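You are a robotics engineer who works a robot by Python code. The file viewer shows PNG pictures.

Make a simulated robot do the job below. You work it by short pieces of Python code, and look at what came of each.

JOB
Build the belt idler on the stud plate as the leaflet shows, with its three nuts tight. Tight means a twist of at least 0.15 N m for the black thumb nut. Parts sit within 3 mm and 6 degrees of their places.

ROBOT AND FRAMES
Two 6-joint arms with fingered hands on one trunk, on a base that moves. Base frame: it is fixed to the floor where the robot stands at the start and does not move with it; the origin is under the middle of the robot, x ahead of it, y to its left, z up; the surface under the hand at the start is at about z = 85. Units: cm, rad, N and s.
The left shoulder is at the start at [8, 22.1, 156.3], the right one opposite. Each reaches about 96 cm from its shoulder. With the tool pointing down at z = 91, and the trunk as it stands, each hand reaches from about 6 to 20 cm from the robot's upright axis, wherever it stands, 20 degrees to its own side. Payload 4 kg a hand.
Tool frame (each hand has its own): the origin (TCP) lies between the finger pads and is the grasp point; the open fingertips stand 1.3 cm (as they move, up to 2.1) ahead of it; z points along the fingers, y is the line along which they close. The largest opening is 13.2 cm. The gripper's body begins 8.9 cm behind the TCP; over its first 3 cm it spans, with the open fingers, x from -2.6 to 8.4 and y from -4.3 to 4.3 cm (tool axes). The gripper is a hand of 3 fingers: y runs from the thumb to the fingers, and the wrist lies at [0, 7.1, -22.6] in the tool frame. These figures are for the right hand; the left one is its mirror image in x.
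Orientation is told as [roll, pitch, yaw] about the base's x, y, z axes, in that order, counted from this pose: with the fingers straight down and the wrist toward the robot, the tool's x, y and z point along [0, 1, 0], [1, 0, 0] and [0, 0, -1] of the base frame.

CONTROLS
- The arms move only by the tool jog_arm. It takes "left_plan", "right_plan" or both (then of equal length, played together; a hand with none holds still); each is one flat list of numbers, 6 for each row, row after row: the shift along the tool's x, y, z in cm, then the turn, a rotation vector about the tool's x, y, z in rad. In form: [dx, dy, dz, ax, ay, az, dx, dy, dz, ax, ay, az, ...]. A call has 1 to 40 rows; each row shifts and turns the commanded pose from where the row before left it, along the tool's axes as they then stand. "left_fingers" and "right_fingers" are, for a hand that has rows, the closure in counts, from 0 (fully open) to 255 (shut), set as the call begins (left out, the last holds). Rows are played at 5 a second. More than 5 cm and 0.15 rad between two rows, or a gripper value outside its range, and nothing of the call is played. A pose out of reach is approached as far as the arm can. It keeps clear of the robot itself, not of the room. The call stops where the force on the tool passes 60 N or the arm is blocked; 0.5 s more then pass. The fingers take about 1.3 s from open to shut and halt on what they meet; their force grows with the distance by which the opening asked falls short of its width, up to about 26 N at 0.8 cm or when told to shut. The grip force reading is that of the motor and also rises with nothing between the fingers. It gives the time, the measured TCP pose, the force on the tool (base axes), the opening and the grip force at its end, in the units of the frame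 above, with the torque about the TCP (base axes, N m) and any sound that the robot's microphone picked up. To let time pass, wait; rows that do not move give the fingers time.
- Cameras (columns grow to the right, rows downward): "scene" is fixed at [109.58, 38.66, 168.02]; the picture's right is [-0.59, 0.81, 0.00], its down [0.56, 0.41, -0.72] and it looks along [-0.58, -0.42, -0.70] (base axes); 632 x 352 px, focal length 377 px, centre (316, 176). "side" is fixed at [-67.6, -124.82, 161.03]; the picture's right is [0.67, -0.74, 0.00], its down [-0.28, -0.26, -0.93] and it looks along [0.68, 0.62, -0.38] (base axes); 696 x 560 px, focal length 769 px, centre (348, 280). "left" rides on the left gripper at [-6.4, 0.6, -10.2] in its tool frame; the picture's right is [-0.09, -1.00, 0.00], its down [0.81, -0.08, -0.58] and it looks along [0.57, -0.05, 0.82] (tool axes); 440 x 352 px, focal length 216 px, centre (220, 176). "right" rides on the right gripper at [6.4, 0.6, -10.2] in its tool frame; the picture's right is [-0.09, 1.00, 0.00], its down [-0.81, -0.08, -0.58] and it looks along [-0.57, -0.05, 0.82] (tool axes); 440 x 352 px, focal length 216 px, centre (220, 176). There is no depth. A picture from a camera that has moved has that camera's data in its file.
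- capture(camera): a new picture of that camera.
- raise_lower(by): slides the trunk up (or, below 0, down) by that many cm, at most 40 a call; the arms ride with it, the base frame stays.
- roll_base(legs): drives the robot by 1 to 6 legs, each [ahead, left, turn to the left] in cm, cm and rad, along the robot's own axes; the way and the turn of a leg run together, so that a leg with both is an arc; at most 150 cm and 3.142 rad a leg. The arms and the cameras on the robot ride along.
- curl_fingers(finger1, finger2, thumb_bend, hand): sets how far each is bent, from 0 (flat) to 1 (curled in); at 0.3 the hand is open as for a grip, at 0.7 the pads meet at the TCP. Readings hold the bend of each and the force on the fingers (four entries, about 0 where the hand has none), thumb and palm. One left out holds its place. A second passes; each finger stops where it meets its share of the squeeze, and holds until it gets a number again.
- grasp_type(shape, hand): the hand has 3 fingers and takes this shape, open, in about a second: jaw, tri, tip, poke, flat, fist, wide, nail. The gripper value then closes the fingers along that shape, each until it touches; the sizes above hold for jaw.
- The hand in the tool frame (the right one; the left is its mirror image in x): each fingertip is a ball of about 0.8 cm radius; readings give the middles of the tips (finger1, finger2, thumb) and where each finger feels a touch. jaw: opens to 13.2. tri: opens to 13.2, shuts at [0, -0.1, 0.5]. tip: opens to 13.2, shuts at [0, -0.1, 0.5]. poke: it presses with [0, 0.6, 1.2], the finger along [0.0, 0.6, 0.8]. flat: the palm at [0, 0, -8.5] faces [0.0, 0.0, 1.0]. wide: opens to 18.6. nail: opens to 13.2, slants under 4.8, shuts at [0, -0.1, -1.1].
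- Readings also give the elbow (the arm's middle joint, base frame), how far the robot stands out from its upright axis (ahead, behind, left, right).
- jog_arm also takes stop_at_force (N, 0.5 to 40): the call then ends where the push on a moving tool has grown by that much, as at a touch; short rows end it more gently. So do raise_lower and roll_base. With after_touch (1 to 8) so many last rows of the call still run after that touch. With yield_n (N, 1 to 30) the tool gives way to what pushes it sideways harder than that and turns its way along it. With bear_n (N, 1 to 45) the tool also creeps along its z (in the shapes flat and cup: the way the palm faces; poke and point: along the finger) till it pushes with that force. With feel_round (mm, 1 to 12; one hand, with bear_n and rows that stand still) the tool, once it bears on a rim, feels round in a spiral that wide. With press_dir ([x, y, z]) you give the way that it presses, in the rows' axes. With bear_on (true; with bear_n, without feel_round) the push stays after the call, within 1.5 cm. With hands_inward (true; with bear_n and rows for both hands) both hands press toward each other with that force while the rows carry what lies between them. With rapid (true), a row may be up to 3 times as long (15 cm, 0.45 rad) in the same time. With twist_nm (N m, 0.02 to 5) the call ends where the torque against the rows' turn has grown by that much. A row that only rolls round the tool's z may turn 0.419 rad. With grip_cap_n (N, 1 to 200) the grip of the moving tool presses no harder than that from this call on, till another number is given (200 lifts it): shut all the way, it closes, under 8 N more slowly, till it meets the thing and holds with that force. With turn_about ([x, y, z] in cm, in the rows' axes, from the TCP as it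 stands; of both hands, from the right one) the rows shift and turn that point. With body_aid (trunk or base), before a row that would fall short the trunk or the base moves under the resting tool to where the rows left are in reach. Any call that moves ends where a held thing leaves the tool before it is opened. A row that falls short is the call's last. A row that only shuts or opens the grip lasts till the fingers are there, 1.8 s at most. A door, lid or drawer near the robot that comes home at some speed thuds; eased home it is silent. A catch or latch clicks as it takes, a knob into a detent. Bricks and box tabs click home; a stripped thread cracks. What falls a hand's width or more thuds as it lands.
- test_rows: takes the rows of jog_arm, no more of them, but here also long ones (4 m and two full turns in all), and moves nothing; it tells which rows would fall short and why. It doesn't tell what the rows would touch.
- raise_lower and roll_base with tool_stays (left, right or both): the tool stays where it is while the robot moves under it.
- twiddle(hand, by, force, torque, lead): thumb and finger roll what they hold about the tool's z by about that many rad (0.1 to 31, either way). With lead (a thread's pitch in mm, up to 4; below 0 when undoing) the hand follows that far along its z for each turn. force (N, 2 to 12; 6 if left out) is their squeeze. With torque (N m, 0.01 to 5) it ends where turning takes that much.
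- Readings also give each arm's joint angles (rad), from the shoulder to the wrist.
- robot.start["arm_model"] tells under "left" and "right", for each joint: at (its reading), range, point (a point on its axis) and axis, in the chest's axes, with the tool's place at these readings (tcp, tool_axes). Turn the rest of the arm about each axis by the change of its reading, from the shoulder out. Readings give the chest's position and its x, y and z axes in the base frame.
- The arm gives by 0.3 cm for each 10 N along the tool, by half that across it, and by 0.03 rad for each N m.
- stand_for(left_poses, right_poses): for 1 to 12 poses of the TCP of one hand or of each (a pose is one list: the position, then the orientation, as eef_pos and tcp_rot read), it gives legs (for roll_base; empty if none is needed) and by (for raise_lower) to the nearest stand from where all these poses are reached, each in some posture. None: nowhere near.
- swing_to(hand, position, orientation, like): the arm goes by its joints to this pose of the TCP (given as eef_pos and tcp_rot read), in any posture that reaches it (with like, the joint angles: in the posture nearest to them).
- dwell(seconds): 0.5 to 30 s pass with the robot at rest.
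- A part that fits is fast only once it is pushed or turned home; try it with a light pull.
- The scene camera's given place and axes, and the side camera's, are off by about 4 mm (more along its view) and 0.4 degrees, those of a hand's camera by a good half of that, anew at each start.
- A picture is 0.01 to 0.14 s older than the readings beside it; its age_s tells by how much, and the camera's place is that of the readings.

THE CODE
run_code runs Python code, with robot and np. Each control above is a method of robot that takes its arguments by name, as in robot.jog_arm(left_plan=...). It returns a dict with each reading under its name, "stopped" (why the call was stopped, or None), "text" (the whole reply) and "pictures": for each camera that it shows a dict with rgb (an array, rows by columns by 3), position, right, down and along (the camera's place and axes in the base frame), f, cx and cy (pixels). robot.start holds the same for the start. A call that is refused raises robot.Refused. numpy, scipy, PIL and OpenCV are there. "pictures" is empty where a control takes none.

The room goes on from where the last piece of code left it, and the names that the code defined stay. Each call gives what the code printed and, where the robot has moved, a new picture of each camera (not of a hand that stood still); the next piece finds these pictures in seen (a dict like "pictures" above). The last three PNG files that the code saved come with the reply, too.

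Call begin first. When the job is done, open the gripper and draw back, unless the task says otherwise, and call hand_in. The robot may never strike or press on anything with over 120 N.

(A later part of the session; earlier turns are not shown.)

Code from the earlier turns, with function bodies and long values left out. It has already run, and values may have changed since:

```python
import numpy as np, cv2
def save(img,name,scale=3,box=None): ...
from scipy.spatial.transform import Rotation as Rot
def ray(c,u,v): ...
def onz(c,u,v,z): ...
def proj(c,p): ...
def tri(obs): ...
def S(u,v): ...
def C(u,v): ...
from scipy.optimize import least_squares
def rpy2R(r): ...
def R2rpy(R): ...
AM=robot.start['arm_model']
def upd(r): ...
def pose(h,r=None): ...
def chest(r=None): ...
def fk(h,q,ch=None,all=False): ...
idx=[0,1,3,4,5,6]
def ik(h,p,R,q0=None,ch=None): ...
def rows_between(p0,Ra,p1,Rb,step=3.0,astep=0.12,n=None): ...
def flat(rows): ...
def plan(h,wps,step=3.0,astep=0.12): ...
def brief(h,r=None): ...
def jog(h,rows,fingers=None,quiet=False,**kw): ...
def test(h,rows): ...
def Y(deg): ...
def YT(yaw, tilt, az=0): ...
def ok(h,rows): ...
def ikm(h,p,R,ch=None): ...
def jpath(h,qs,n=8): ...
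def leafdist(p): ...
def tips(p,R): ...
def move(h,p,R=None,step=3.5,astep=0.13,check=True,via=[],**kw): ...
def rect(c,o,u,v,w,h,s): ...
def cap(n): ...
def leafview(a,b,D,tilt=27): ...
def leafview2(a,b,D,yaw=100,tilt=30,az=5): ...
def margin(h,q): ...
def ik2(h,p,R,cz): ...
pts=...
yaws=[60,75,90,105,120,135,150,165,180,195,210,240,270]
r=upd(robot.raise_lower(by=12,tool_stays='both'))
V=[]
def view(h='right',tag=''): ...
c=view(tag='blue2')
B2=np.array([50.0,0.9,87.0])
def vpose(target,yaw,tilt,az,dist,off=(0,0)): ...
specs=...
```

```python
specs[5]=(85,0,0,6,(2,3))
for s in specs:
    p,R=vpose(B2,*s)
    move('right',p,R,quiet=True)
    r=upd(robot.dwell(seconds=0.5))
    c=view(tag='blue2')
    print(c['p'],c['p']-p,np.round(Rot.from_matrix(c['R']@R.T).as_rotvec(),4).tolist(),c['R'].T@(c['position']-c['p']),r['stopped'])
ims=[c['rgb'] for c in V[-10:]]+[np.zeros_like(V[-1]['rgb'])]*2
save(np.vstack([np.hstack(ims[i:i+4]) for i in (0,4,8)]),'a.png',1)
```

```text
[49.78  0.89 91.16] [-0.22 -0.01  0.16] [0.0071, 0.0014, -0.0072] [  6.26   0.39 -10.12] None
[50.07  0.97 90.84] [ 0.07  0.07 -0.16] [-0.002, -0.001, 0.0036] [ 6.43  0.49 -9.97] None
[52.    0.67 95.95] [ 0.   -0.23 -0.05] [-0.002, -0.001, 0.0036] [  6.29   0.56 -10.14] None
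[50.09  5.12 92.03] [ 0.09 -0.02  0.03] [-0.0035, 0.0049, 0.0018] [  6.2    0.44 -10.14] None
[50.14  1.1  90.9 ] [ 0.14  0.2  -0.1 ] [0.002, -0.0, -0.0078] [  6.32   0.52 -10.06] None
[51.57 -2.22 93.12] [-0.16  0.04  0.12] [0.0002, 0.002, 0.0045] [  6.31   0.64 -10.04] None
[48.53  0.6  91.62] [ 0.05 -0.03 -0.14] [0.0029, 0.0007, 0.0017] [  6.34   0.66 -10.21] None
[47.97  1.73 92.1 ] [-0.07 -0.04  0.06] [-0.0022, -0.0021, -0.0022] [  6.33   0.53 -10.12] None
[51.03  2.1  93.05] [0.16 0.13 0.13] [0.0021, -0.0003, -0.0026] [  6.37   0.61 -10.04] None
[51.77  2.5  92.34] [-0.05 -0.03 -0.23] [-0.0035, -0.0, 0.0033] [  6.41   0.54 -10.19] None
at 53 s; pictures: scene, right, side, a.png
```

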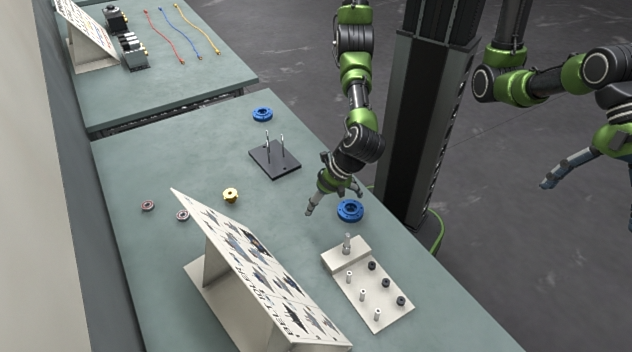

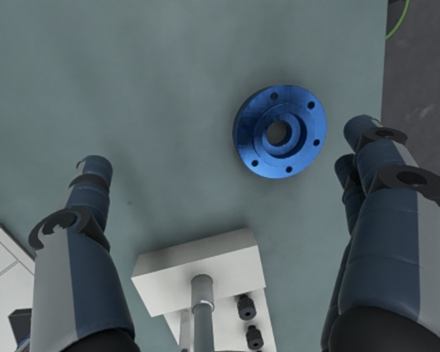

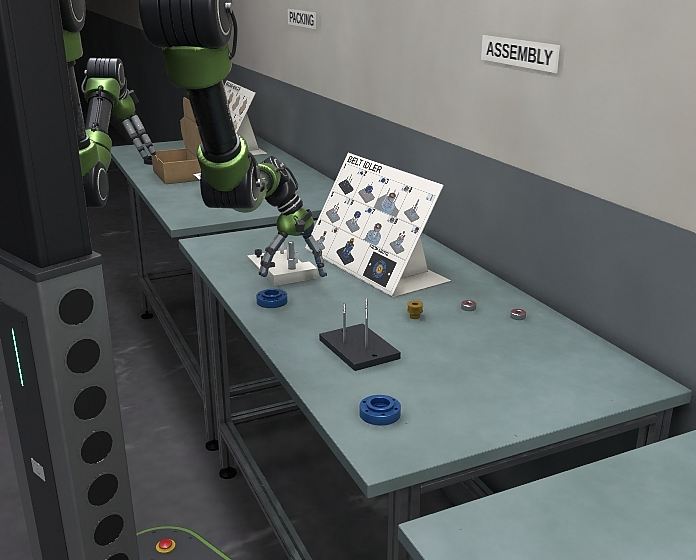

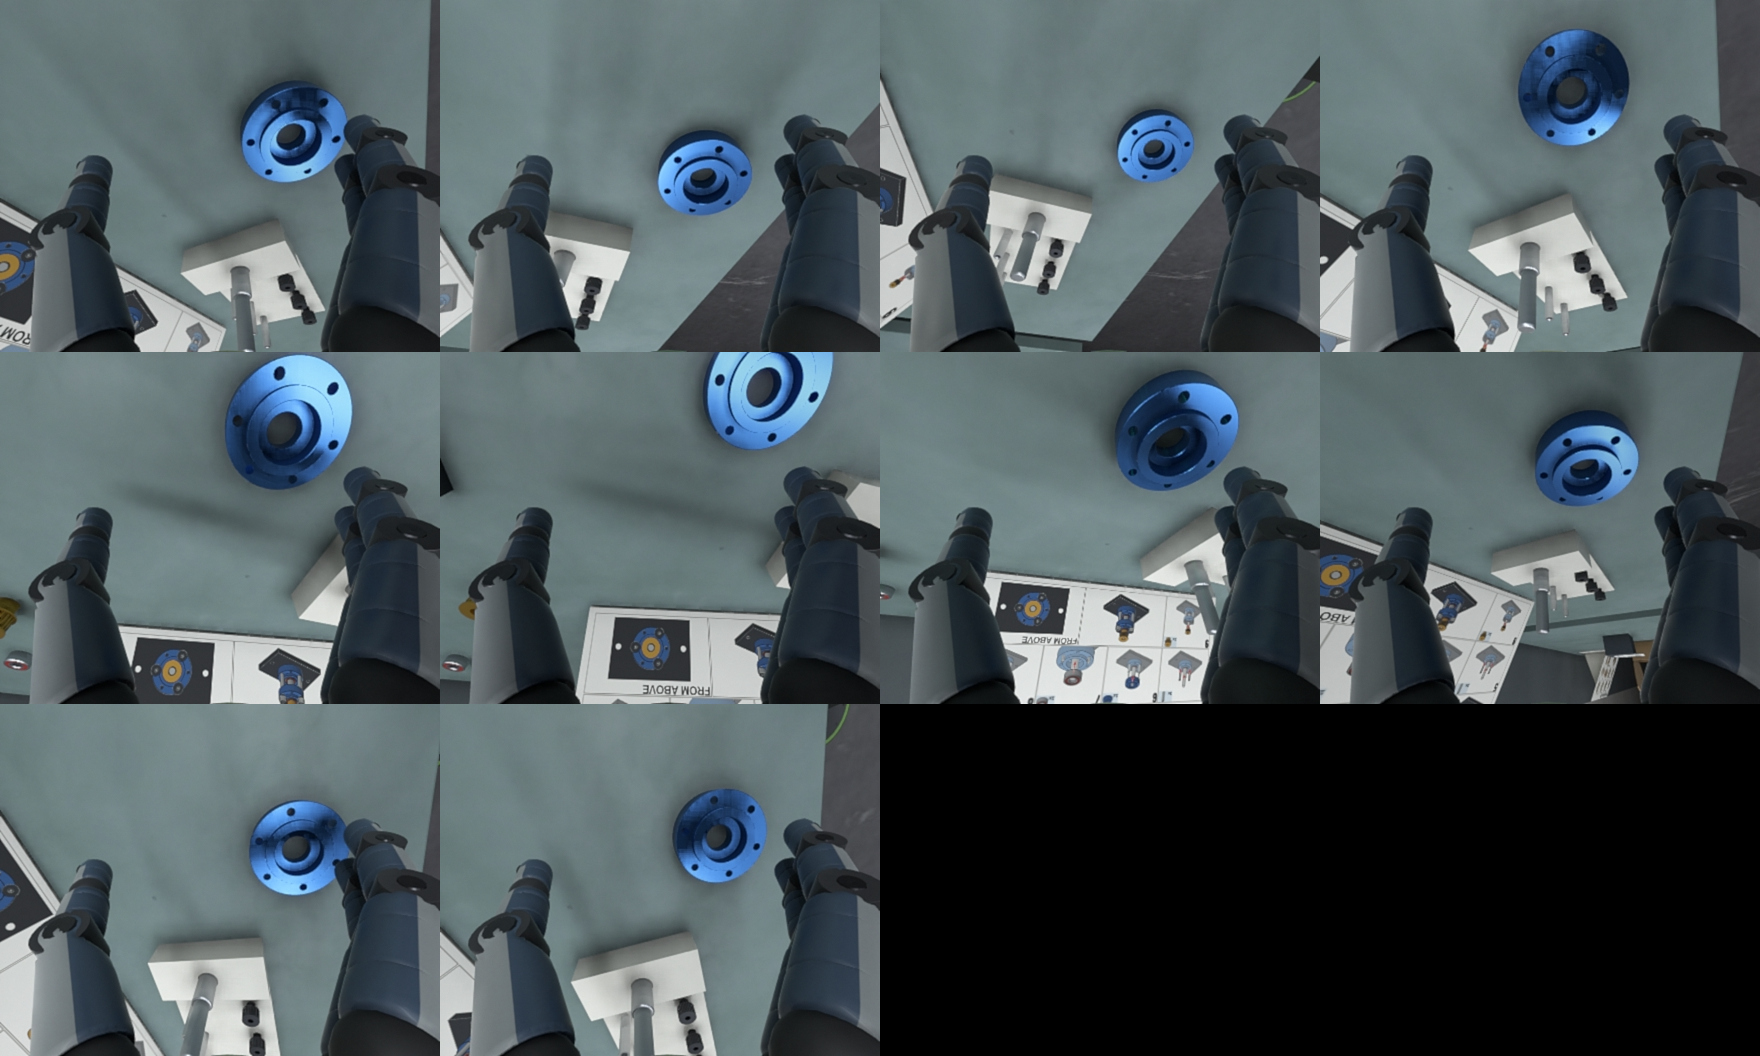

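```python
CV=V[-10:]
def top(c,cen,half,s=60):
    return rect(c,np.array([cen[0]+half,cen[1]+half,cen[2]]),np.array([0,-1.,0]),np.array([-1.,0,0]),2*half,2*half,s)
print(onz(V[0],222,104,87),[onz(CV[0],292,137,87),onz(CV[2],275,148,87)])
cen=np.array([46.2,3.3,86.9])
ims=[top(c,cen,5,35) for c in CV]+[top(V[0],[50,1,86.9],5,35)]+[np.zeros((350,350,3),np.uint8)]
save(np.vstack([np.hstack(ims[i:i+4]) for i in (0,4,8)]),'a.png',1)
```

```text
[49.84  0.98 87.  ] [array([46.87,  4.97, 87.  ]), array([46.91,  4.77, 87.  ])]
at 53 s; pictures: a.png
```

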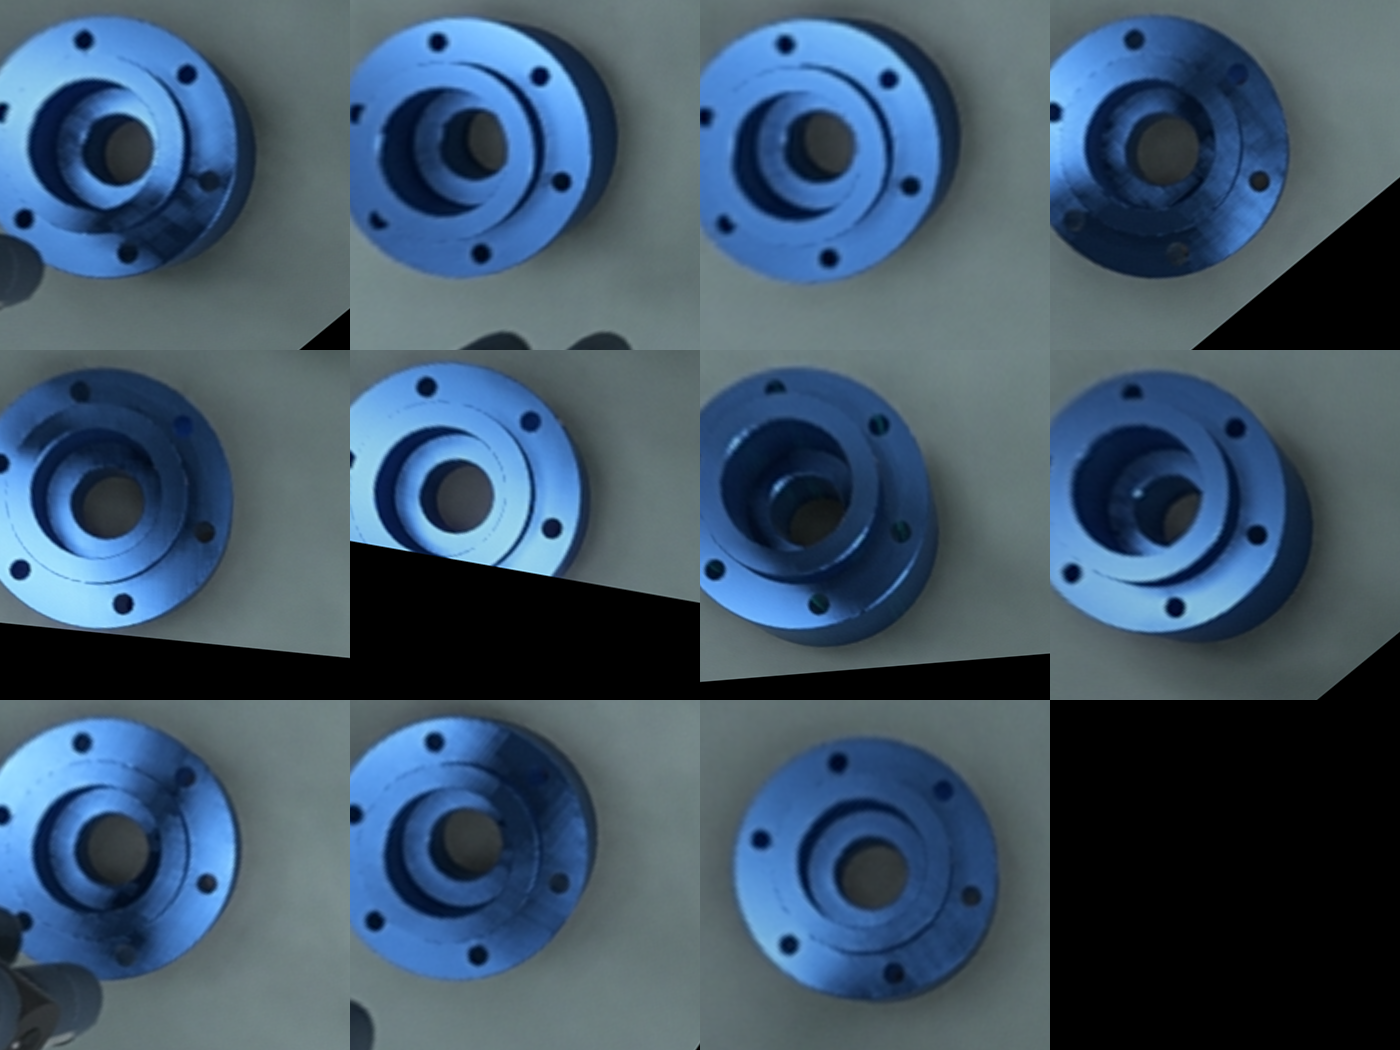

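```python
from scipy.ndimage import map_coordinates, gaussian_filter1d
def projN(c,pts):
    q=np.asarray(pts,float)-c['position'];z=q@c['along']
    return np.stack([c['cx']+c['f']*(q@c['right'])/z,c['cy']+c['f']*(q@c['down'])/z],-1)
def samp(c,pts,ch=None):
    uv=projN(c,pts);im=c['rgb'].astype(float)
    out=np.stack([map_coordinates(im[...,k],[uv[...,1],uv[...,0]],order=3,mode='constant',cval=np.nan) for k in range(3)],-1)
    return out
def fitcirc(c,cen,r,w=0.15,sign=0,angs=None,fixr=False,U=np.array([1.,0,0]),W=np.array([0,1.,0]),it=3,wt=(0.3,0.3,0.4),minG=0):
    cen=np.array(cen,float);angs=np.linspace(0,2*np.pi,48,endpoint=False) if angs is None else angs
    D=np.cos(angs)[:,None]*U+np.sin(angs)[:,None]*W
    for k in range(it):
        ts=np.linspace(-w,w,41)
        pts=cen+(r+ts)[None,:,None]*D[:,None,:]
        I=samp(c,pts)
        G=gaussian_filter1d(I,1.5,axis=1,order=1,mode='nearest')/(ts[1]-ts[0])
        g=np.linalg.norm(G,axis=-1) if sign==0 else sign*(G@np.array(wt))
        g=np.nan_to_num(g,nan=-1e3)
        j=g[:,2:-2].argmax(1)+2;ii=np.arange(len(angs));gm=g[ii,j]
        a,b,cc=g[ii,j-1],gm,g[ii,j+1];den=a-2*b+cc;dj=np.where(den<0,0.5*(a-cc)/np.where(den<0,den,1),0)
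        rr=r+ts[j]+np.clip(dj,-1,1)*(ts[1]-ts[0])
        m=(j>2)&(j<38)&(gm>minG)&(gm>0.25*np.median(gm))
        if m.sum()<6: return None
        X=np.stack([rr*np.cos(angs),rr*np.sin(angs)],1)[m]
        f=(lambda x:np.linalg.norm(X-x[:2],axis=1)-r) if fixr else (lambda x:np.linalg.norm(X-x[:2],axis=1)-x[2])
        s=least_squares(f,[0,0,r],loss='cauchy',f_scale=0.015)
        cen=cen+s.x[0]*U+s.x[1]*W
        if not fixr: r=s.x[2]
    return dict(c=cen,r=r,res=float(np.median(abs(s.fun))),n=int(m.sum()),g=float(np.median(gm)),frac=float((abs(s.fun)<0.025).sum()/len(angs)))
c0=np.array([47.0,5.0,86.9]);a0=np.radians(12.5)
obs=[]
for i,c in enumerate(CV):
    fo=fitcirc(c,c0,3.75,0.3)
    row=[]
    for k in range(6):
        a=a0+k*np.pi/3;h0=c0+3.1*np.array([np.cos(a),np.sin(a),0])
        # coarse: darkest blob
        g=np.linspace(-.35,.35,29);X,Yy=np.meshgrid(np.linspace(-.7,.7,57),np.linspace(-.7,.7,57))
        I=samp(c,h0+np.stack([X,Yy,0*X],-1))[...,2]
        if np.isnan(I).any(): continue
        from scipy.ndimage import gaussian_filter
        L=gaussian_filter(I,5)-gaussian_filter(I,10);L=L[14:43,14:43];jj=np.unravel_index(L.argmin(),L.shape)
        h1=h0+[g[jj[1]],g[jj[0]],0]
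        f=fitcirc(c,h1,0.27,0.13,sign=1,wt=(0.1,0.3,0.6))
        if f and f['frac']>0.75 and 0.22<f['r']<0.32 and f['g']>250:
            obs.append((i,k,projN(c,f['c'])));row.append((k,round(f['r'],3)))
    print(i,row)
print(len(obs))
```

```text
0 [(0, np.float64(0.269)), (2, np.float64(0.274)), (4, np.float64(0.306)), (5, np.float64(0.279))]
1 [(0, np.float64(0.26)), (3, np.float64(0.273)), (4, np.float64(0.276)), (5, np.float64(0.27))]
2 [(0, np.float64(0.256)), (1, np.float64(0.251)), (3, np.float64(0.263)), (4, np.float64(0.271)), (5, np.float64(0.263))]
3 [(0, np.float64(0.289)), (1, np.float64(0.278)), (4, np.float64(0.3))]
4 [(0, np.float64(0.297)), (1, np.float64(0.29)), (2, np.float64(0.293)), (3, np.float64(0.296)), (4, np.float64(0.303))]
5 [(0, np.float64(0.286)), (1, np.float64(0.289)), (4, np.float64(0.293)), (5, np.float64(0.295))]
6 [(2, np.float64(0.294)), (3, np.float64(0.302)), (4, np.float64(0.302)), (5, np.float64(0.299))]
7 [(2, np.float64(0.268)), (3, np.float64(0.284)), (4, np.float64(0.288)), (5, np.float64(0.287))]
8 [(0, np.float64(0.277)), (1, np.float64(0.276)), (4, np.float64(0.287)), (5, np.float64(0.298))]
9 [(0, np.float64(0.276)), (1, np.float64(0.273)), (2, np.float64(0.276)), (3, np.float64(0.284)), (4, np.float64(0.295))]
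42
at 53 s; pictures: none, as the robot has not moved
```

```python
def camR(c): return np.stack([c['right'],c['down'],c['along']],1)
Rn=Rot.from_matrix(np.array([c['R'].T@camR(c) for c in V])).mean().as_matrix();tn=np.mean([c['R'].T@(c['position']-c['p']) for c in V],0)
print(np.round(Rn,4).tolist(),tn)
for c in V: print(np.round(Rot.from_matrix((c['R'].T@camR(c))@Rn.T).as_rotvec(),4).tolist(),c['R'].T@(c['position']-c['p'])-tn)
def mk(c,src,x):
    if src=='pic': Rc,pc=camR(c),c['position']
    elif src=='tcp': Rc,pc=c['R']@Rn,c['p']+c['R']@tn
    else: Rc,pc=c['R']@Rn,(c['p']+c['R']@tn+c['position'])/2
    pc=pc+Rc@x[:3];Rc=Rc@Rot.from_rotvec(x[3:6]).as_matrix()
    return dict(c,position=pc,right=Rc[:,0],down=Rc[:,1],along=Rc[:,2])
for src in('pic','tcp','avg'):
    def f(x):
        out=[];cs=[mk(c,src,x[5:11]) for c in CV]
        for i,k,uv in obs:
            a=x[3]+k*np.pi/3;out+=list(projN(cs[i],x[:3]+x[4]*np.array([np.cos(a),np.sin(a),0]))-uv)
        return np.r_[out,x[5:8]/0.3*0.5,x[8:11]/0.005*0.5]
    s=least_squares(f,np.r_[c0,a0,3.1,np.zeros(6)])
    print(src,np.round(s.x,4).tolist(),s.fun[:-6].std())
    res=s.fun[:-6].reshape(-1,2)
    print([res[[o[0]==i for o in obs]].mean(0).round(2).tolist() for i in range(10)])
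```

```text
[[-0.0925, -0.8151, -0.5718], [0.9957, -0.0758, -0.053], [-0.0002, -0.5743, 0.8186]] [  6.33   0.54 -10.1 ]
[-0.0008, -0.0017, 0.0013] [ 0.    0.04 -0.02]
[0.0011, 0.0013, -0.0019] [-0.07 -0.15 -0.02]
[-0.0004, -0.0011, -0.0018] [ 0.1  -0.05  0.14]
[-0.0006, 0.0013, -0.001] [-0.04  0.02 -0.03]
[-0.0004, -0.0003, 0.0026] [-0.12 -0.1  -0.04]
[0.0007, 0.0019, 0.0004] [-0.   -0.02  0.05]
[0.0004, 0.0001, -0.0002] [-0.01  0.1   0.07]
[0.0003, -0.0005, -0.0009] [ 0.01  0.12 -0.11]
[0.0009, -0.0009, -0.0001] [ 0.01 -0.01 -0.01]
[-0.0001, 0.0013, -0.0009] [0.04 0.06 0.07]
[-0.0011, -0.0012, 0.0026] [ 0.09  0.   -0.08]
pic [47.1148, 5.287, 86.8496, 0.2044, 3.1067, -0.0847, 0.0518, 0.1134, -0.0005, -0.0023, -0.0056] 0.692212693791758
[[1.11, -0.12], [0.06, 0.13], [-0.68, -0.18], [1.33, -0.38], [0.74, 0.79], [-0.16, -0.65], [-1.81, -0.28], [-0.59, -0.07], [-0.25, -0.18], [0.44, 0.51]]
tcp [46.986, 5.2128, 86.8098, 0.2196, 3.0888, -0.2826, -0.1341, 0.2231, -0.0044, 0.0143, -0.0125] 0.628992398390456
[[-0.96, 0.67], [0.02, -0.9], [-0.31, 0.48], [0.35, 1.08], [-0.67, 0.15], [0.32, -0.44], [0.49, -0.14], [-0.6, -0.08], [0.83, -1.07], [0.77, 0.36]]
avg [47.0534, 5.2414, 86.8219, 0.2138, 3.0946, -0.2041, -0.0499, 0.1967, -0.0025, 0.0074, -0.0101] 0.44030600698741046
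[[0.04, 0.13], [0.14, -0.28], [-0.44, -0.01], [0.8, 0.35], [0.02, 0.3], [0.15, -0.45], [-0.64, -0.13], [-0.72, 0.0], [0.33, -0.73], [0.54, 0.68]]
at 53 s; pictures: none, as the robot has not moved
```

```python
MX={'right':s.x[5:11].copy()}
PL=np.array([42.5,-27,95.4])
move('right',[48,-5,101],Y(135))
specs=[(135,0,0,4,(0,0)),(165,0,0,4,(1,0)),(135,0,0,4,(4,0)),(90,0,0,4,(0,0)),(100,20,10,4.5,(-1,0)),(140,22,50,4.5,(-1,0))]
n0=len(V)
for s_ in specs:
    p,R=vpose(PL,*s_);print(p,round(min(t[2] for t in tips(p,R)),1),ik2('right',p,R,155.3)[1])
    move('right',p,R,quiet=True)
    r=upd(robot.dwell(seconds=0.5))
    c=view(tag='plate')
PV=V[n0:]
ims=[c['rgb'] for c in PV]
save(np.vstack([np.hstack(ims[i:i+3]) for i in (0,3)]),'a.png',1.4)
```

```text
t=54.2 right pos [ 47.76  -5.2  100.93] rot [-0.004, 0.002, 2.354] F [-0.6, 0.1, 0.3] M [-0.01, 0.0, 0.01] w 13.2 gf 0.0 stopped: None
[ 42.5 -27.   99.4] 98.9 0.5467685308462849
[ 42.76 -26.03  99.4 ] 98.9 0.05983654837186858
[ 45.33 -24.17  99.4 ] 98.9 0.6191453064026582
[ 42.5 -27.   99.4] 98.9 0.21865338459211636
[ 40.06 -27.43  99.29] 98.4 0.45340343607577704
[ 40.82 -29.    99.2 ] 98.3 0.288672483606355
at 68 s; pictures: scene, right, side, a.png
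```

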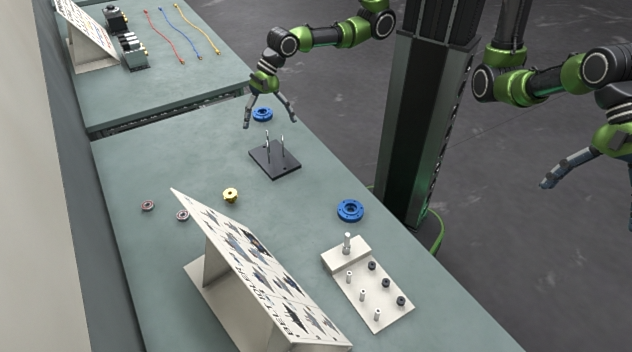

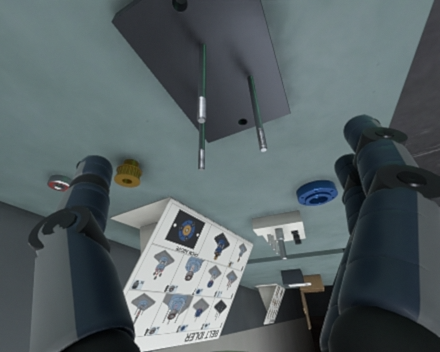

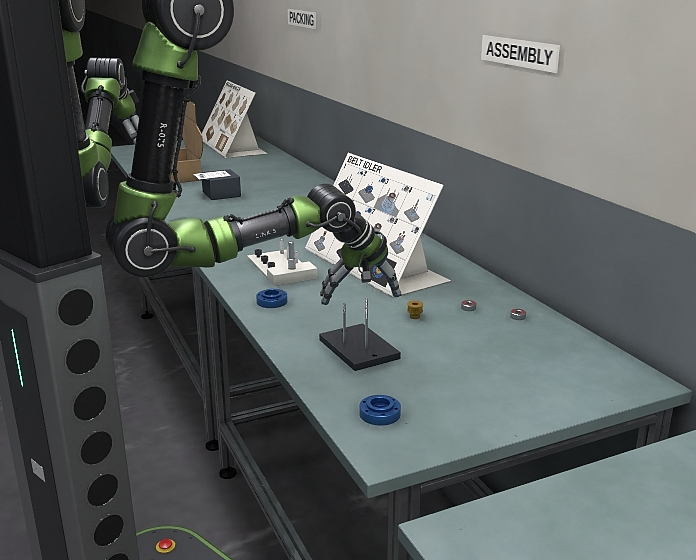

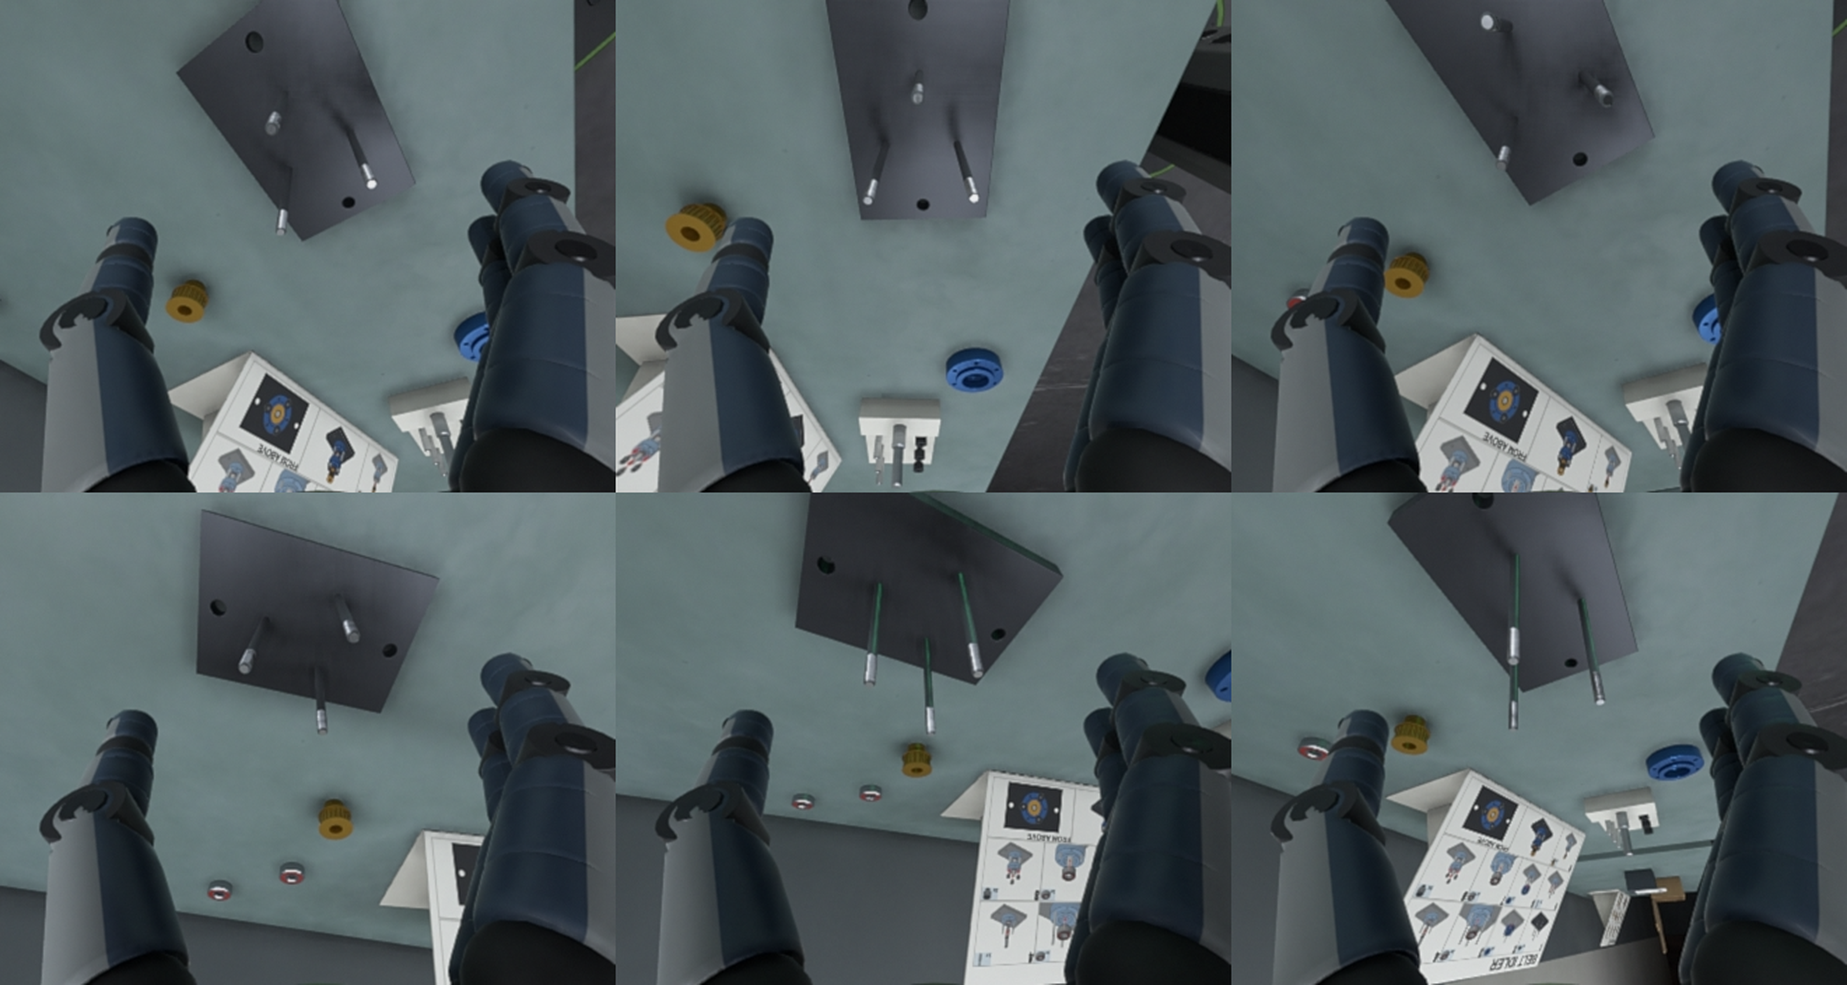

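```python
def cal(c): return mk(c,'avg',MX[c['h']])
raw={'A':[(272,127),(917,98),(1487,21),(245,667),(870,681),(1513,659)],'B':[(281,230),(868,200),(1502,166),(322,729),(931,731),(1513,725)],'C':[(372,184),(974,198),(1607,98),(353,637),(977,675),(1599,701)]}
ST={}
for k,l in raw.items():
    o=[(cal(PV[i]),(u+.5)/1.4-.5-440*(i%3),(v+.5)/1.4-.5-352*(i//3)) for i,(u,v) in enumerate(l)]
    ST[k],e=tri(o);print(k,ST[k],e)
def crop(c,uv,half=12,s=10,marks=[]):
    M=np.array([[1/s,0,uv[0]-half],[0,1/s,uv[1]-half]])
    im=cv2.warpAffine(c['rgb'],M,(int(2*half*s),int(2*half*s)),flags=cv2.INTER_CUBIC|cv2.WARP_INVERSE_MAP)
    for m,col in marks:
        for q in np.atleast_2d(m):
            cv2.circle(im,(int(round((q[0]-uv[0]+half)*s)),int(round((q[1]-uv[1]+half)*s))),1,col,-1)
    return im
def circ(cen,r,n=24,U=np.array([1.,0,0]),W=np.array([0,1.,0])):
    a=np.linspace(0,2*np.pi,n,endpoint=False);return np.array(cen)+r*(np.cos(a)[:,None]*U+np.sin(a)[:,None]*W)
rows=[]
for k in 'ABC':
    rows.append(np.hstack([crop(cal(c),projN(cal(c),ST[k]),13,10,[(projN(cal(c),circ(ST[k],0.25,12)),(255,0,0))]) for c in PV]))
save(np.vstack(rows),'a.png',1)
print([np.linalg.norm(ST[a]-ST[b]) for a,b in('AB','BC','CA')])
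```

```text
A [ 41.66 -30.02  95.5 ] [0.06, 0.02, 0.05, 0.07, 0.1, 0.09]
B [ 45.7  -26.45  95.38] [0.05, 0.06, 0.08, 0.15, 0.05, 0.05]
C [ 40.57 -24.86  95.73] [0.02, 0.02, 0.05, 0.05, 0.06, 0.03]
[np.float64(5.392821356594699), np.float64(5.375910977213749), np.float64(5.283050004391656)]
at 68 s; pictures: a.png
```

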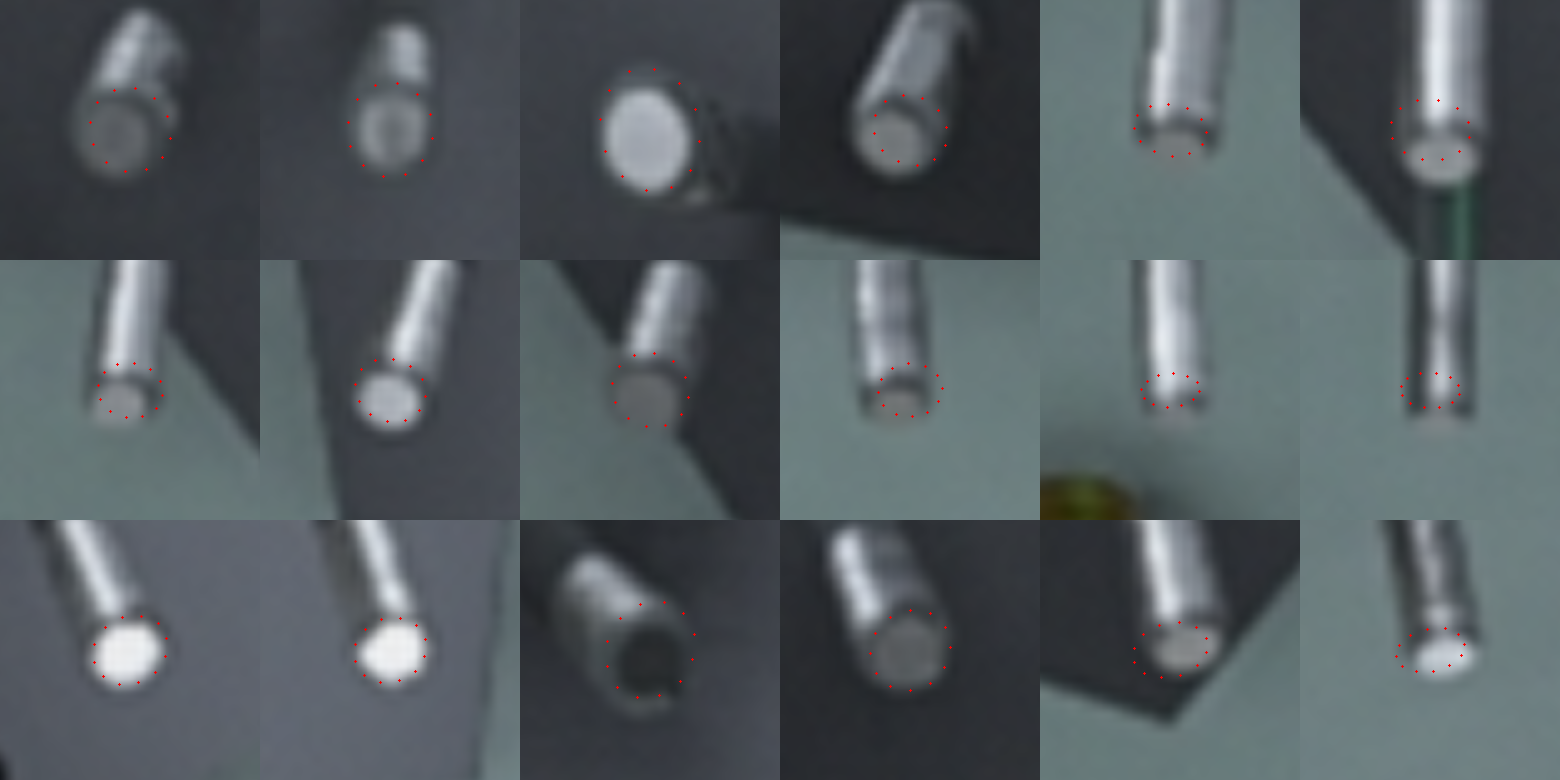

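```python
picks={'A':[(118,138),(392,133),(646,139),(893,141),(1176,148),(1443,158)],'B':[(122,402),(390,400),(649,398),(897,404),(1172,414),(1440,422)],'C':[(128,653),(393,652),(651,659),(909,652),(1186,648),(1446,657)]}
OBS=[] # (view, name, uv)
for j,k in enumerate('ABC'):
    for i,(u,v) in enumerate(picks[k]):
        uv=projN(cal(PV[i]),ST[k])+np.array([u-260*i-130,v-260*j-130])/10
        OBS.append((PV[i],'st'+k,uv))
for i,k,uv in obs: OBS.append((CV[i],'h%d'%k,uv))
# plate holes
for nm,(u,v) in (('ph1',(349/1.4,202/1.4)),('ph2',(254/1.4,42/1.4))):
    h0=onz(cal(PV[0]),u,v,86.1)
    for c in PV:
        f=fitcirc(cal(c),h0,0.55,0.25,sign=1)
        if f: print(nm,f)
        if f and f['frac']>0.6: OBS.append((c,nm,projN(cal(c),f['c'])))
def BA(OBS,h='right',fixmount=False,extra=None,sp=0.035,sr=0.001,spx=0.3,verbose=True):
    vs=[];
    for c,_,_ in OBS:
        if not any(c is v for v in vs): vs.append(c)
    vi=[[c is v for v in vs].index(True) for c,_,_ in OBS]
    names=sorted(set(n for _,n,_ in OBS));ni=[names.index(n) for _,n,_ in OBS]
    X0=np.array([tri([(cal(c),*uv) for c,n,uv in OBS if n==nm])[0] for nm in names])
    UV=np.array([uv for _,_,uv in OBS]);vi=np.array(vi);ni=np.array(ni)
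    base=[mk(c,'avg',np.zeros(6)) for c in vs]
    Pb=np.array([b['position'] for b in base]);Rb=np.array([camR(b) for b in base]);fcx=np.array([[b['f'],b['cx'],b['cy']] for b in base])
    def unpack(x): return x[:6],x[6:6+3*len(names)].reshape(-1,3),x[6+3*len(names):].reshape(-1,6)
    def cams(m,d):
        return Pb+Rb@m[:3]+d[:,:3],Rot.from_rotvec(d[:,3:]).as_matrix()@Rb@Rot.from_rotvec(m[3:]).as_matrix()
    def f(x):
        m,X,d=unpack(x);Pc,Rc=cams(m,d)
        q=np.einsum('nij,ni->nj',Rc[vi],X[ni]-Pc[vi]);uv=fcx[vi,1:]+fcx[vi,:1]*q[:,:2]/q[:,2:]
        pr=(m-MX[h])/1e-4 if fixmount else m/np.r_[[.2]*3,[.004]*3]
        ex=extra(dict(zip(names,X))) if extra else []
        return np.r_[((uv-UV)/spx).ravel(),pr,(d[:,:3]/sp).ravel(),(d[:,3:]/sr).ravel(),ex]
    s=least_squares(f,np.r_[MX[h],X0.ravel(),np.zeros(6*len(vs))],x_scale='jac',loss='soft_l1',f_scale=2)
    m,X,d=unpack(s.x);cov=np.linalg.inv(s.jac.T@s.jac);sg=np.sqrt(np.diag(cov))
    if verbose:
        print('px rms',(s.fun[:2*len(OBS)]*spx).std().round(3),'mount',m.round(4).tolist(),'+-',sg[:6].round(4).tolist(),'view dev',d[:,:3].std().round(3),d[:,3:].std().round(4))
        for i,n in enumerate(names): print(n,X[i].round(3).tolist(),sg[6+3*i:9+3*i].round(3).tolist())
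    return m,dict(zip(names,X))
m,X=BA(OBS)
print([np.linalg.norm(X['st'+a]-X['st'+b]) for a,b in('AB','BC','CA')])
```

```text
ph1 {'c': array([ 44.84, -20.76,  86.1 ]), 'r': np.float64(0.5306538940389707), 'res': 0.0073604643973387285, 'n': 48, 'g': 308.0438535359025, 'frac': 1.0}
ph1 {'c': array([ 44.72, -20.73,  86.1 ]), 'r': np.float64(0.5394141720516964), 'res': 0.0071534135034909685, 'n': 48, 'g': 365.76038042594803, 'frac': 1.0}
ph1 {'c': array([ 44.76, -20.78,  86.1 ]), 'r': np.float64(0.546540794752052), 'res': 0.005514530546112173, 'n': 48, 'g': 342.75774896777546, 'frac': 0.9166666666666666}
ph1 {'c': array([ 44.83, -20.9 ,  86.1 ]), 'r': np.float64(0.5482784429270492), 'res': 0.007236067611675112, 'n': 48, 'g': 236.33788928258178, 'frac': 0.9375}
ph1 {'c': array([ 45.  , -20.67,  86.1 ]), 'r': np.float64(0.5300250457883883), 'res': 0.013241726888222893, 'n': 48, 'g': 203.57041509500942, 'frac': 0.7083333333333334}
ph1 {'c': array([ 44.89, -20.46,  86.1 ]), 'r': np.float64(0.5250213249583011), 'res': 0.012120429163328061, 'n': 48, 'g': 241.65358781802217, 'frac': 0.7083333333333334}
ph2 {'c': array([ 40.64, -33.38,  86.1 ]), 'r': np.float64(0.5687351549786975), 'res': 0.00537333291415798, 'n': 48, 'g': 328.5328331072599, 'frac': 1.0}
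ph2 {'c': array([ 40.53, -33.35,  86.1 ]), 'r': np.float64(0.5888860716868515), 'res': 0.005241640198159037, 'n': 34, 'g': 278.75678692826966, 'frac': 0.6666666666666666}
ph2 {'c': array([ 40.63, -33.5 ,  86.1 ]), 'r': np.float64(0.5517476408370252), 'res': 0.009713966934479457, 'n': 48, 'g': 280.81214808752213, 'frac': 0.7916666666666666}
ph2 {'c': array([ 40.78, -33.35,  86.1 ]), 'r': np.float64(0.5428334981158541), 'res': 0.004149431987245489, 'n': 43, 'g': 236.9504028560395, 'frac': 0.8125}
ph2 {'c': array([ 40.68, -33.16,  86.1 ]), 'r': np.float64(0.5733805543793639), 'res': 0.0075751595038972, 'n': 29, 'g': 212.65341600804453, 'frac': 0.5625}
px rms 0.095 mount [-0.1388, -0.0471, 0.0807, -0.0037, 0.002, -0.0049] +- [0.0423, 0.0644, 0.1051, 0.0023, 0.0025, 0.0028] view dev 0.024 0.0003
h0 [50.105, 5.928, 86.825] [0.032, 0.043, 0.081]
h1 [48.022, 8.24, 86.839] [0.036, 0.06, 0.09]
h2 [44.982, 7.599, 86.836] [0.042, 0.057, 0.076]
h3 [44.019, 4.653, 86.821] [0.042, 0.042, 0.073]
h4 [46.094, 2.333, 86.82] [0.032, 0.03, 0.072]
h5 [49.134, 2.966, 86.836] [0.028, 0.031, 0.077]
ph1 [44.68, -20.958, 86.641] [0.052, 0.059, 0.121]
ph2 [40.485, -33.317, 86.587] [0.044, 0.057, 0.121]
stA [41.606, -30.035, 95.747] [0.035, 0.035, 0.075]
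stB [45.603, -26.525, 95.76] [0.045, 0.035, 0.08]
stC [40.552, -24.801, 95.774] [0.033, 0.034, 0.076]
[np.float64(5.319724220872155), np.float64(5.337203840745143), np.float64(5.339924002226513)]
at 68 s; pictures: none, as the robot has not moved
```

```python
def ex(X):
    return [(np.linalg.norm(X['st'+a]-X['st'+b])-3.1*3**.5)/0.01 for a,b in('AB','BC','CA')]+[(np.linalg.norm(X['h%d'%k]-X['h%d'%(k+3)])-6.2)/0.01 for k in range(3)]
m,X=BA(OBS,extra=ex);MX['right']=m
move('right',[52,-14,101],Y(135))
Z=[[0]*6]
ims=[]
FT={}
for sh in('jaw','tri','tip','nail'):
    upd(robot.grasp_type(shape=sh,hand='right'));FT[sh]=[]
    for cnt in(0,50,100,130,160,190,220,240):
        r=jog('right',Z*2,fingers=cnt,quiet=True)
        FT[sh].append((cnt,r['right_gripper_width'],np.array(r['right_fingertips'])))
        print(sh,cnt,r['right_gripper_width'],r['right_fingertips'],r['right_bend'])
        if cnt in(100,190,240): ims.append(r['pictures']['right']['rgb'])
save(np.hstack([np.vstack(ims[i:i+3]) for i in (0,3,6,9)]),'a.png',1)
```

```text
px rms 0.097 mount [-0.1349, -0.0404, 0.0722, -0.0036, 0.0019, -0.0052] +- [0.0421, 0.06, 0.057, 0.0023, 0.0025, 0.0029] view dev 0.025 0.0003
h0 [50.091, 5.91, 86.867] [0.03, 0.029, 0.074]
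h1 [48.014, 8.218, 86.879] [0.035, 0.027, 0.071]
h2 [44.98, 7.573, 86.88] [0.034, 0.033, 0.071]
h3 [44.021, 4.639, 86.857] [0.028, 0.034, 0.07]
h4 [46.091, 2.324, 86.856] [0.026, 0.028, 0.069]
h5 [49.125, 2.959, 86.87] [0.027, 0.028, 0.074]
ph1 [44.713, -20.916, 86.548] [0.046, 0.047, 0.106]
ph2 [40.499, -33.332, 86.501] [0.042, 0.042, 0.107]
stA [41.62, -30.037, 95.71] [0.032, 0.028, 0.07]
stB [45.652, -26.499, 95.694] [0.03, 0.031, 0.07]
stC [40.566, -24.775, 95.726] [0.03, 0.029, 0.07]
t=69.4 right pos [ 52.02 -14.09 100.97] rot [-0.007, 0.006, 2.354] F [0.2, 0.4, 0.7] M [0.01, -0.02, -0.01] w 13.2 gf 0.1 stopped: None
jaw 0 13.2 [[1.19, 7.46, 0.49], [-1.17, 7.36, 0.48], [0.02, -7.53, 0.41]] [0.3, 0.3, 0.3]
jaw 50 10.58 [[1.17, 6.09, 0.52], [-1.22, 6.16, 0.52], [0.04, -6.17, 0.37]] [0.38, 0.38, 0.38]
jaw 100 8.03 [[1.18, 4.94, 0.59], [-1.18, 4.88, 0.53], [-0.03, -4.92, 0.39]] [0.45, 0.45, 0.46]
Traceback (most recent call last):
  File "code25", line 15, in <module>
    if cnt in(100,190,240): ims.append(r['pictures']['right']['rgb'])
                                       ~~~~~~~~~~~~~^^^^^^^^^
KeyError: 'right'
at 73 s; pictures: scene, right, side
```

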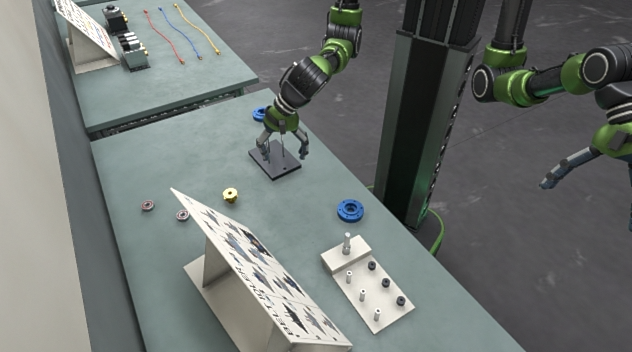

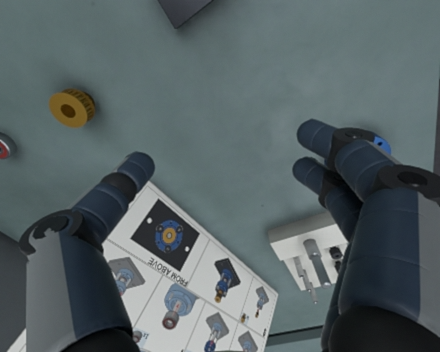

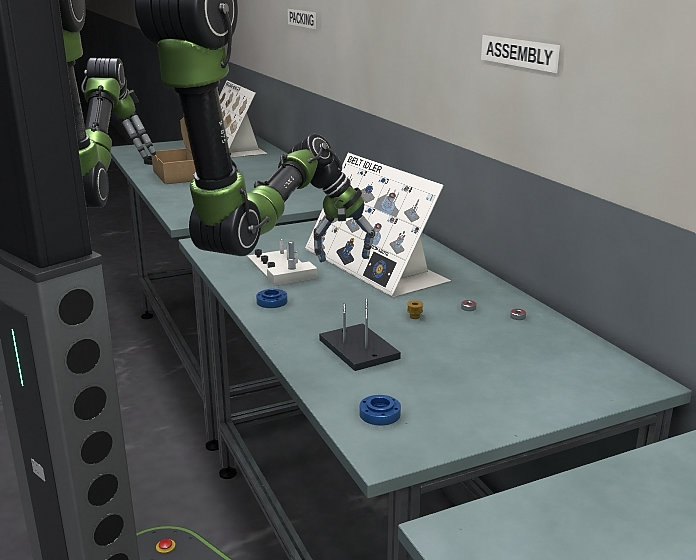

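```python
ims=[];ims2=[]
FT={}
for sh in('jaw','tri','tip','nail'):
    upd(robot.grasp_type(shape=sh,hand='right'));FT[sh]=[]
    for cnt in(0,100,130,160,190,220,240):
        r=jog('right',Z*2,fingers=cnt,quiet=True)
        FT[sh].append((cnt,r['right_gripper_width'],np.array(r['right_fingertips'])))
        print(sh,cnt,r['right_gripper_width'],r['right_fingertips'],r['right_bend'])
        if cnt in(100,190,240):
            ims.append(cap('right')['rgb']);ims2.append(cap('side')['rgb'][175:275,300:400])
save(np.hstack([np.vstack(ims[i:i+3]) for i in (0,3,6,9)]),'a.png',1)
save(np.hstack([np.vstack(ims2[i:i+3]) for i in (0,3,6,9)]),'b.png',3.5)
```

```text
jaw 0 13.15 [[1.16, 7.41, 0.51], [-1.18, 7.38, 0.5], [0.07, -7.49, 0.39]] [0.3, 0.3, 0.27]
jaw 100 8.13 [[1.27, 4.81, 0.56], [-1.14, 4.76, 0.61], [0.04, -4.86, 0.38]] [0.46, 0.46, 0.46]
jaw 130 6.35 [[1.24, 4.1, 0.58], [-1.21, 4.05, 0.61], [-0.02, -4.12, 0.38]] [0.51, 0.51, 0.51]
jaw 160 4.88 [[1.25, 3.21, 0.47], [-1.19, 3.2, 0.49], [-0.03, -3.28, 0.39]] [0.55, 0.55, 0.55]
jaw 190 3.39 [[1.19, 2.48, 0.56], [-1.2, 2.61, 0.43], [0.0, -2.62, 0.43]] [0.6, 0.6, 0.6]
jaw 220 1.72 [[1.27, 1.73, 0.5], [-1.11, 1.75, 0.5], [-0.02, -1.79, 0.36]] [0.64, 0.64, 0.65]
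jaw 240 0.81 [[1.21, 1.11, 0.46], [-1.18, 1.13, 0.5], [0.05, -1.24, 0.37]] [0.69, 0.69, 0.68]
tri 0 13.18 [[1.11, 7.42, 0.46], [-1.16, 7.38, 0.56], [-0.02, -7.48, 0.45]] [0.3, 0.3, 0.3]
tri 100 8.13 [[1.24, 4.76, 0.6], [-1.2, 4.77, 0.54], [-0.03, -4.91, 0.42]] [0.46, 0.46, 0.45]
tri 130 6.37 [[1.19, 4.0, 0.53], [-1.23, 4.0, 0.52], [-0.01, -4.08, 0.39]] [0.51, 0.51, 0.51]
tri 160 5.0 [[1.16, 3.28, 0.45], [-1.17, 3.29, 0.52], [0.0, -3.47, 0.35]] [0.55, 0.55, 0.55]
tri 190 3.46 [[1.2, 2.33, 0.47], [-1.2, 2.38, 0.49], [0.06, -2.63, 0.41]] [0.6, 0.6, 0.59]
tri 220 1.76 [[1.21, 1.58, 0.48], [-1.21, 1.64, 0.5], [-0.01, -1.69, 0.44]] [0.65, 0.65, 0.65]
tri 240 0.71 [[1.2, 1.17, 0.48], [-1.23, 1.08, 0.62], [0.07, -1.24, 0.45]] [0.68, 0.68, 0.68]
tip 0 13.17 [[1.19, 7.41, 0.51], [-1.17, 7.43, 0.43], [-0.04, -7.56, 0.37]] [0.3, 0.3, 0.24]
tip 100 8.09 [[1.24, 4.81, 0.55], [-1.1, 4.71, 0.5], [-0.05, -4.91, 0.47]] [0.46, 0.46, 0.45]
tip 130 6.41 [[1.15, 3.98, 0.52], [-1.12, 4.03, 0.45], [0.05, -4.06, 0.44]] [0.51, 0.51, 0.5]
tip 160 4.83 [[1.21, 3.17, 0.46], [-1.17, 3.15, 0.57], [-0.01, -3.39, 0.35]] [0.55, 0.55, 0.56]
tip 190 3.26 [[1.18, 2.49, 0.59], [-1.19, 2.48, 0.57], [-0.08, -2.68, 0.41]] [0.59, 0.59, 0.6]
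tip 220 1.84 [[1.23, 1.67, 0.49], [-1.08, 1.74, 0.5], [0.0, -1.77, 0.36]] [0.65, 0.65, 0.64]
tip 240 0.78 [[1.16, 1.2, 0.49], [-1.16, 1.23, 0.51], [0.05, -1.21, 0.44]] [0.68, 0.68, 0.68]
nail 0 13.2 [[1.21, 7.41, 0.49], [-1.19, 7.41, 0.49], [-0.02, -7.45, 0.41]] [0.3, 0.3, 0.26]
nail 100 8.01 [[1.18, 4.71, 0.53], [-1.18, 4.71, 0.58], [-0.01, -4.92, 0.37]] [0.46, 0.46, 0.45]
nail 130 6.57 [[1.18, 3.24, -0.05], [-1.25, 3.28, 0.01], [-0.04, -3.42, -0.06]] [0.56, 0.56, 0.5]
nail 160 4.95 [[1.23, 3.22, -0.94], [-1.16, 3.16, -0.86], [0.0, -3.31, -1.13]] [0.58, 0.58, 0.48]
nail 190 3.38 [[1.19, 2.42, -1.04], [-1.31, 2.44, -1.17], [-0.02, -2.55, -1.21]] [0.65, 0.65, 0.48]
nail 220 1.84 [[1.26, 1.71, -1.13], [-1.15, 1.7, -1.12], [-0.04, -1.75, -1.2]] [0.7, 0.7, 0.5]
nail 240 0.74 [[1.25, 1.0, -1.12], [-1.16, 1.03, -1.05], [0.03, -1.23, -1.34]] [0.73, 0.73, 0.55]
at 111 s; pictures: scene, right, side, a.png, b.png
```

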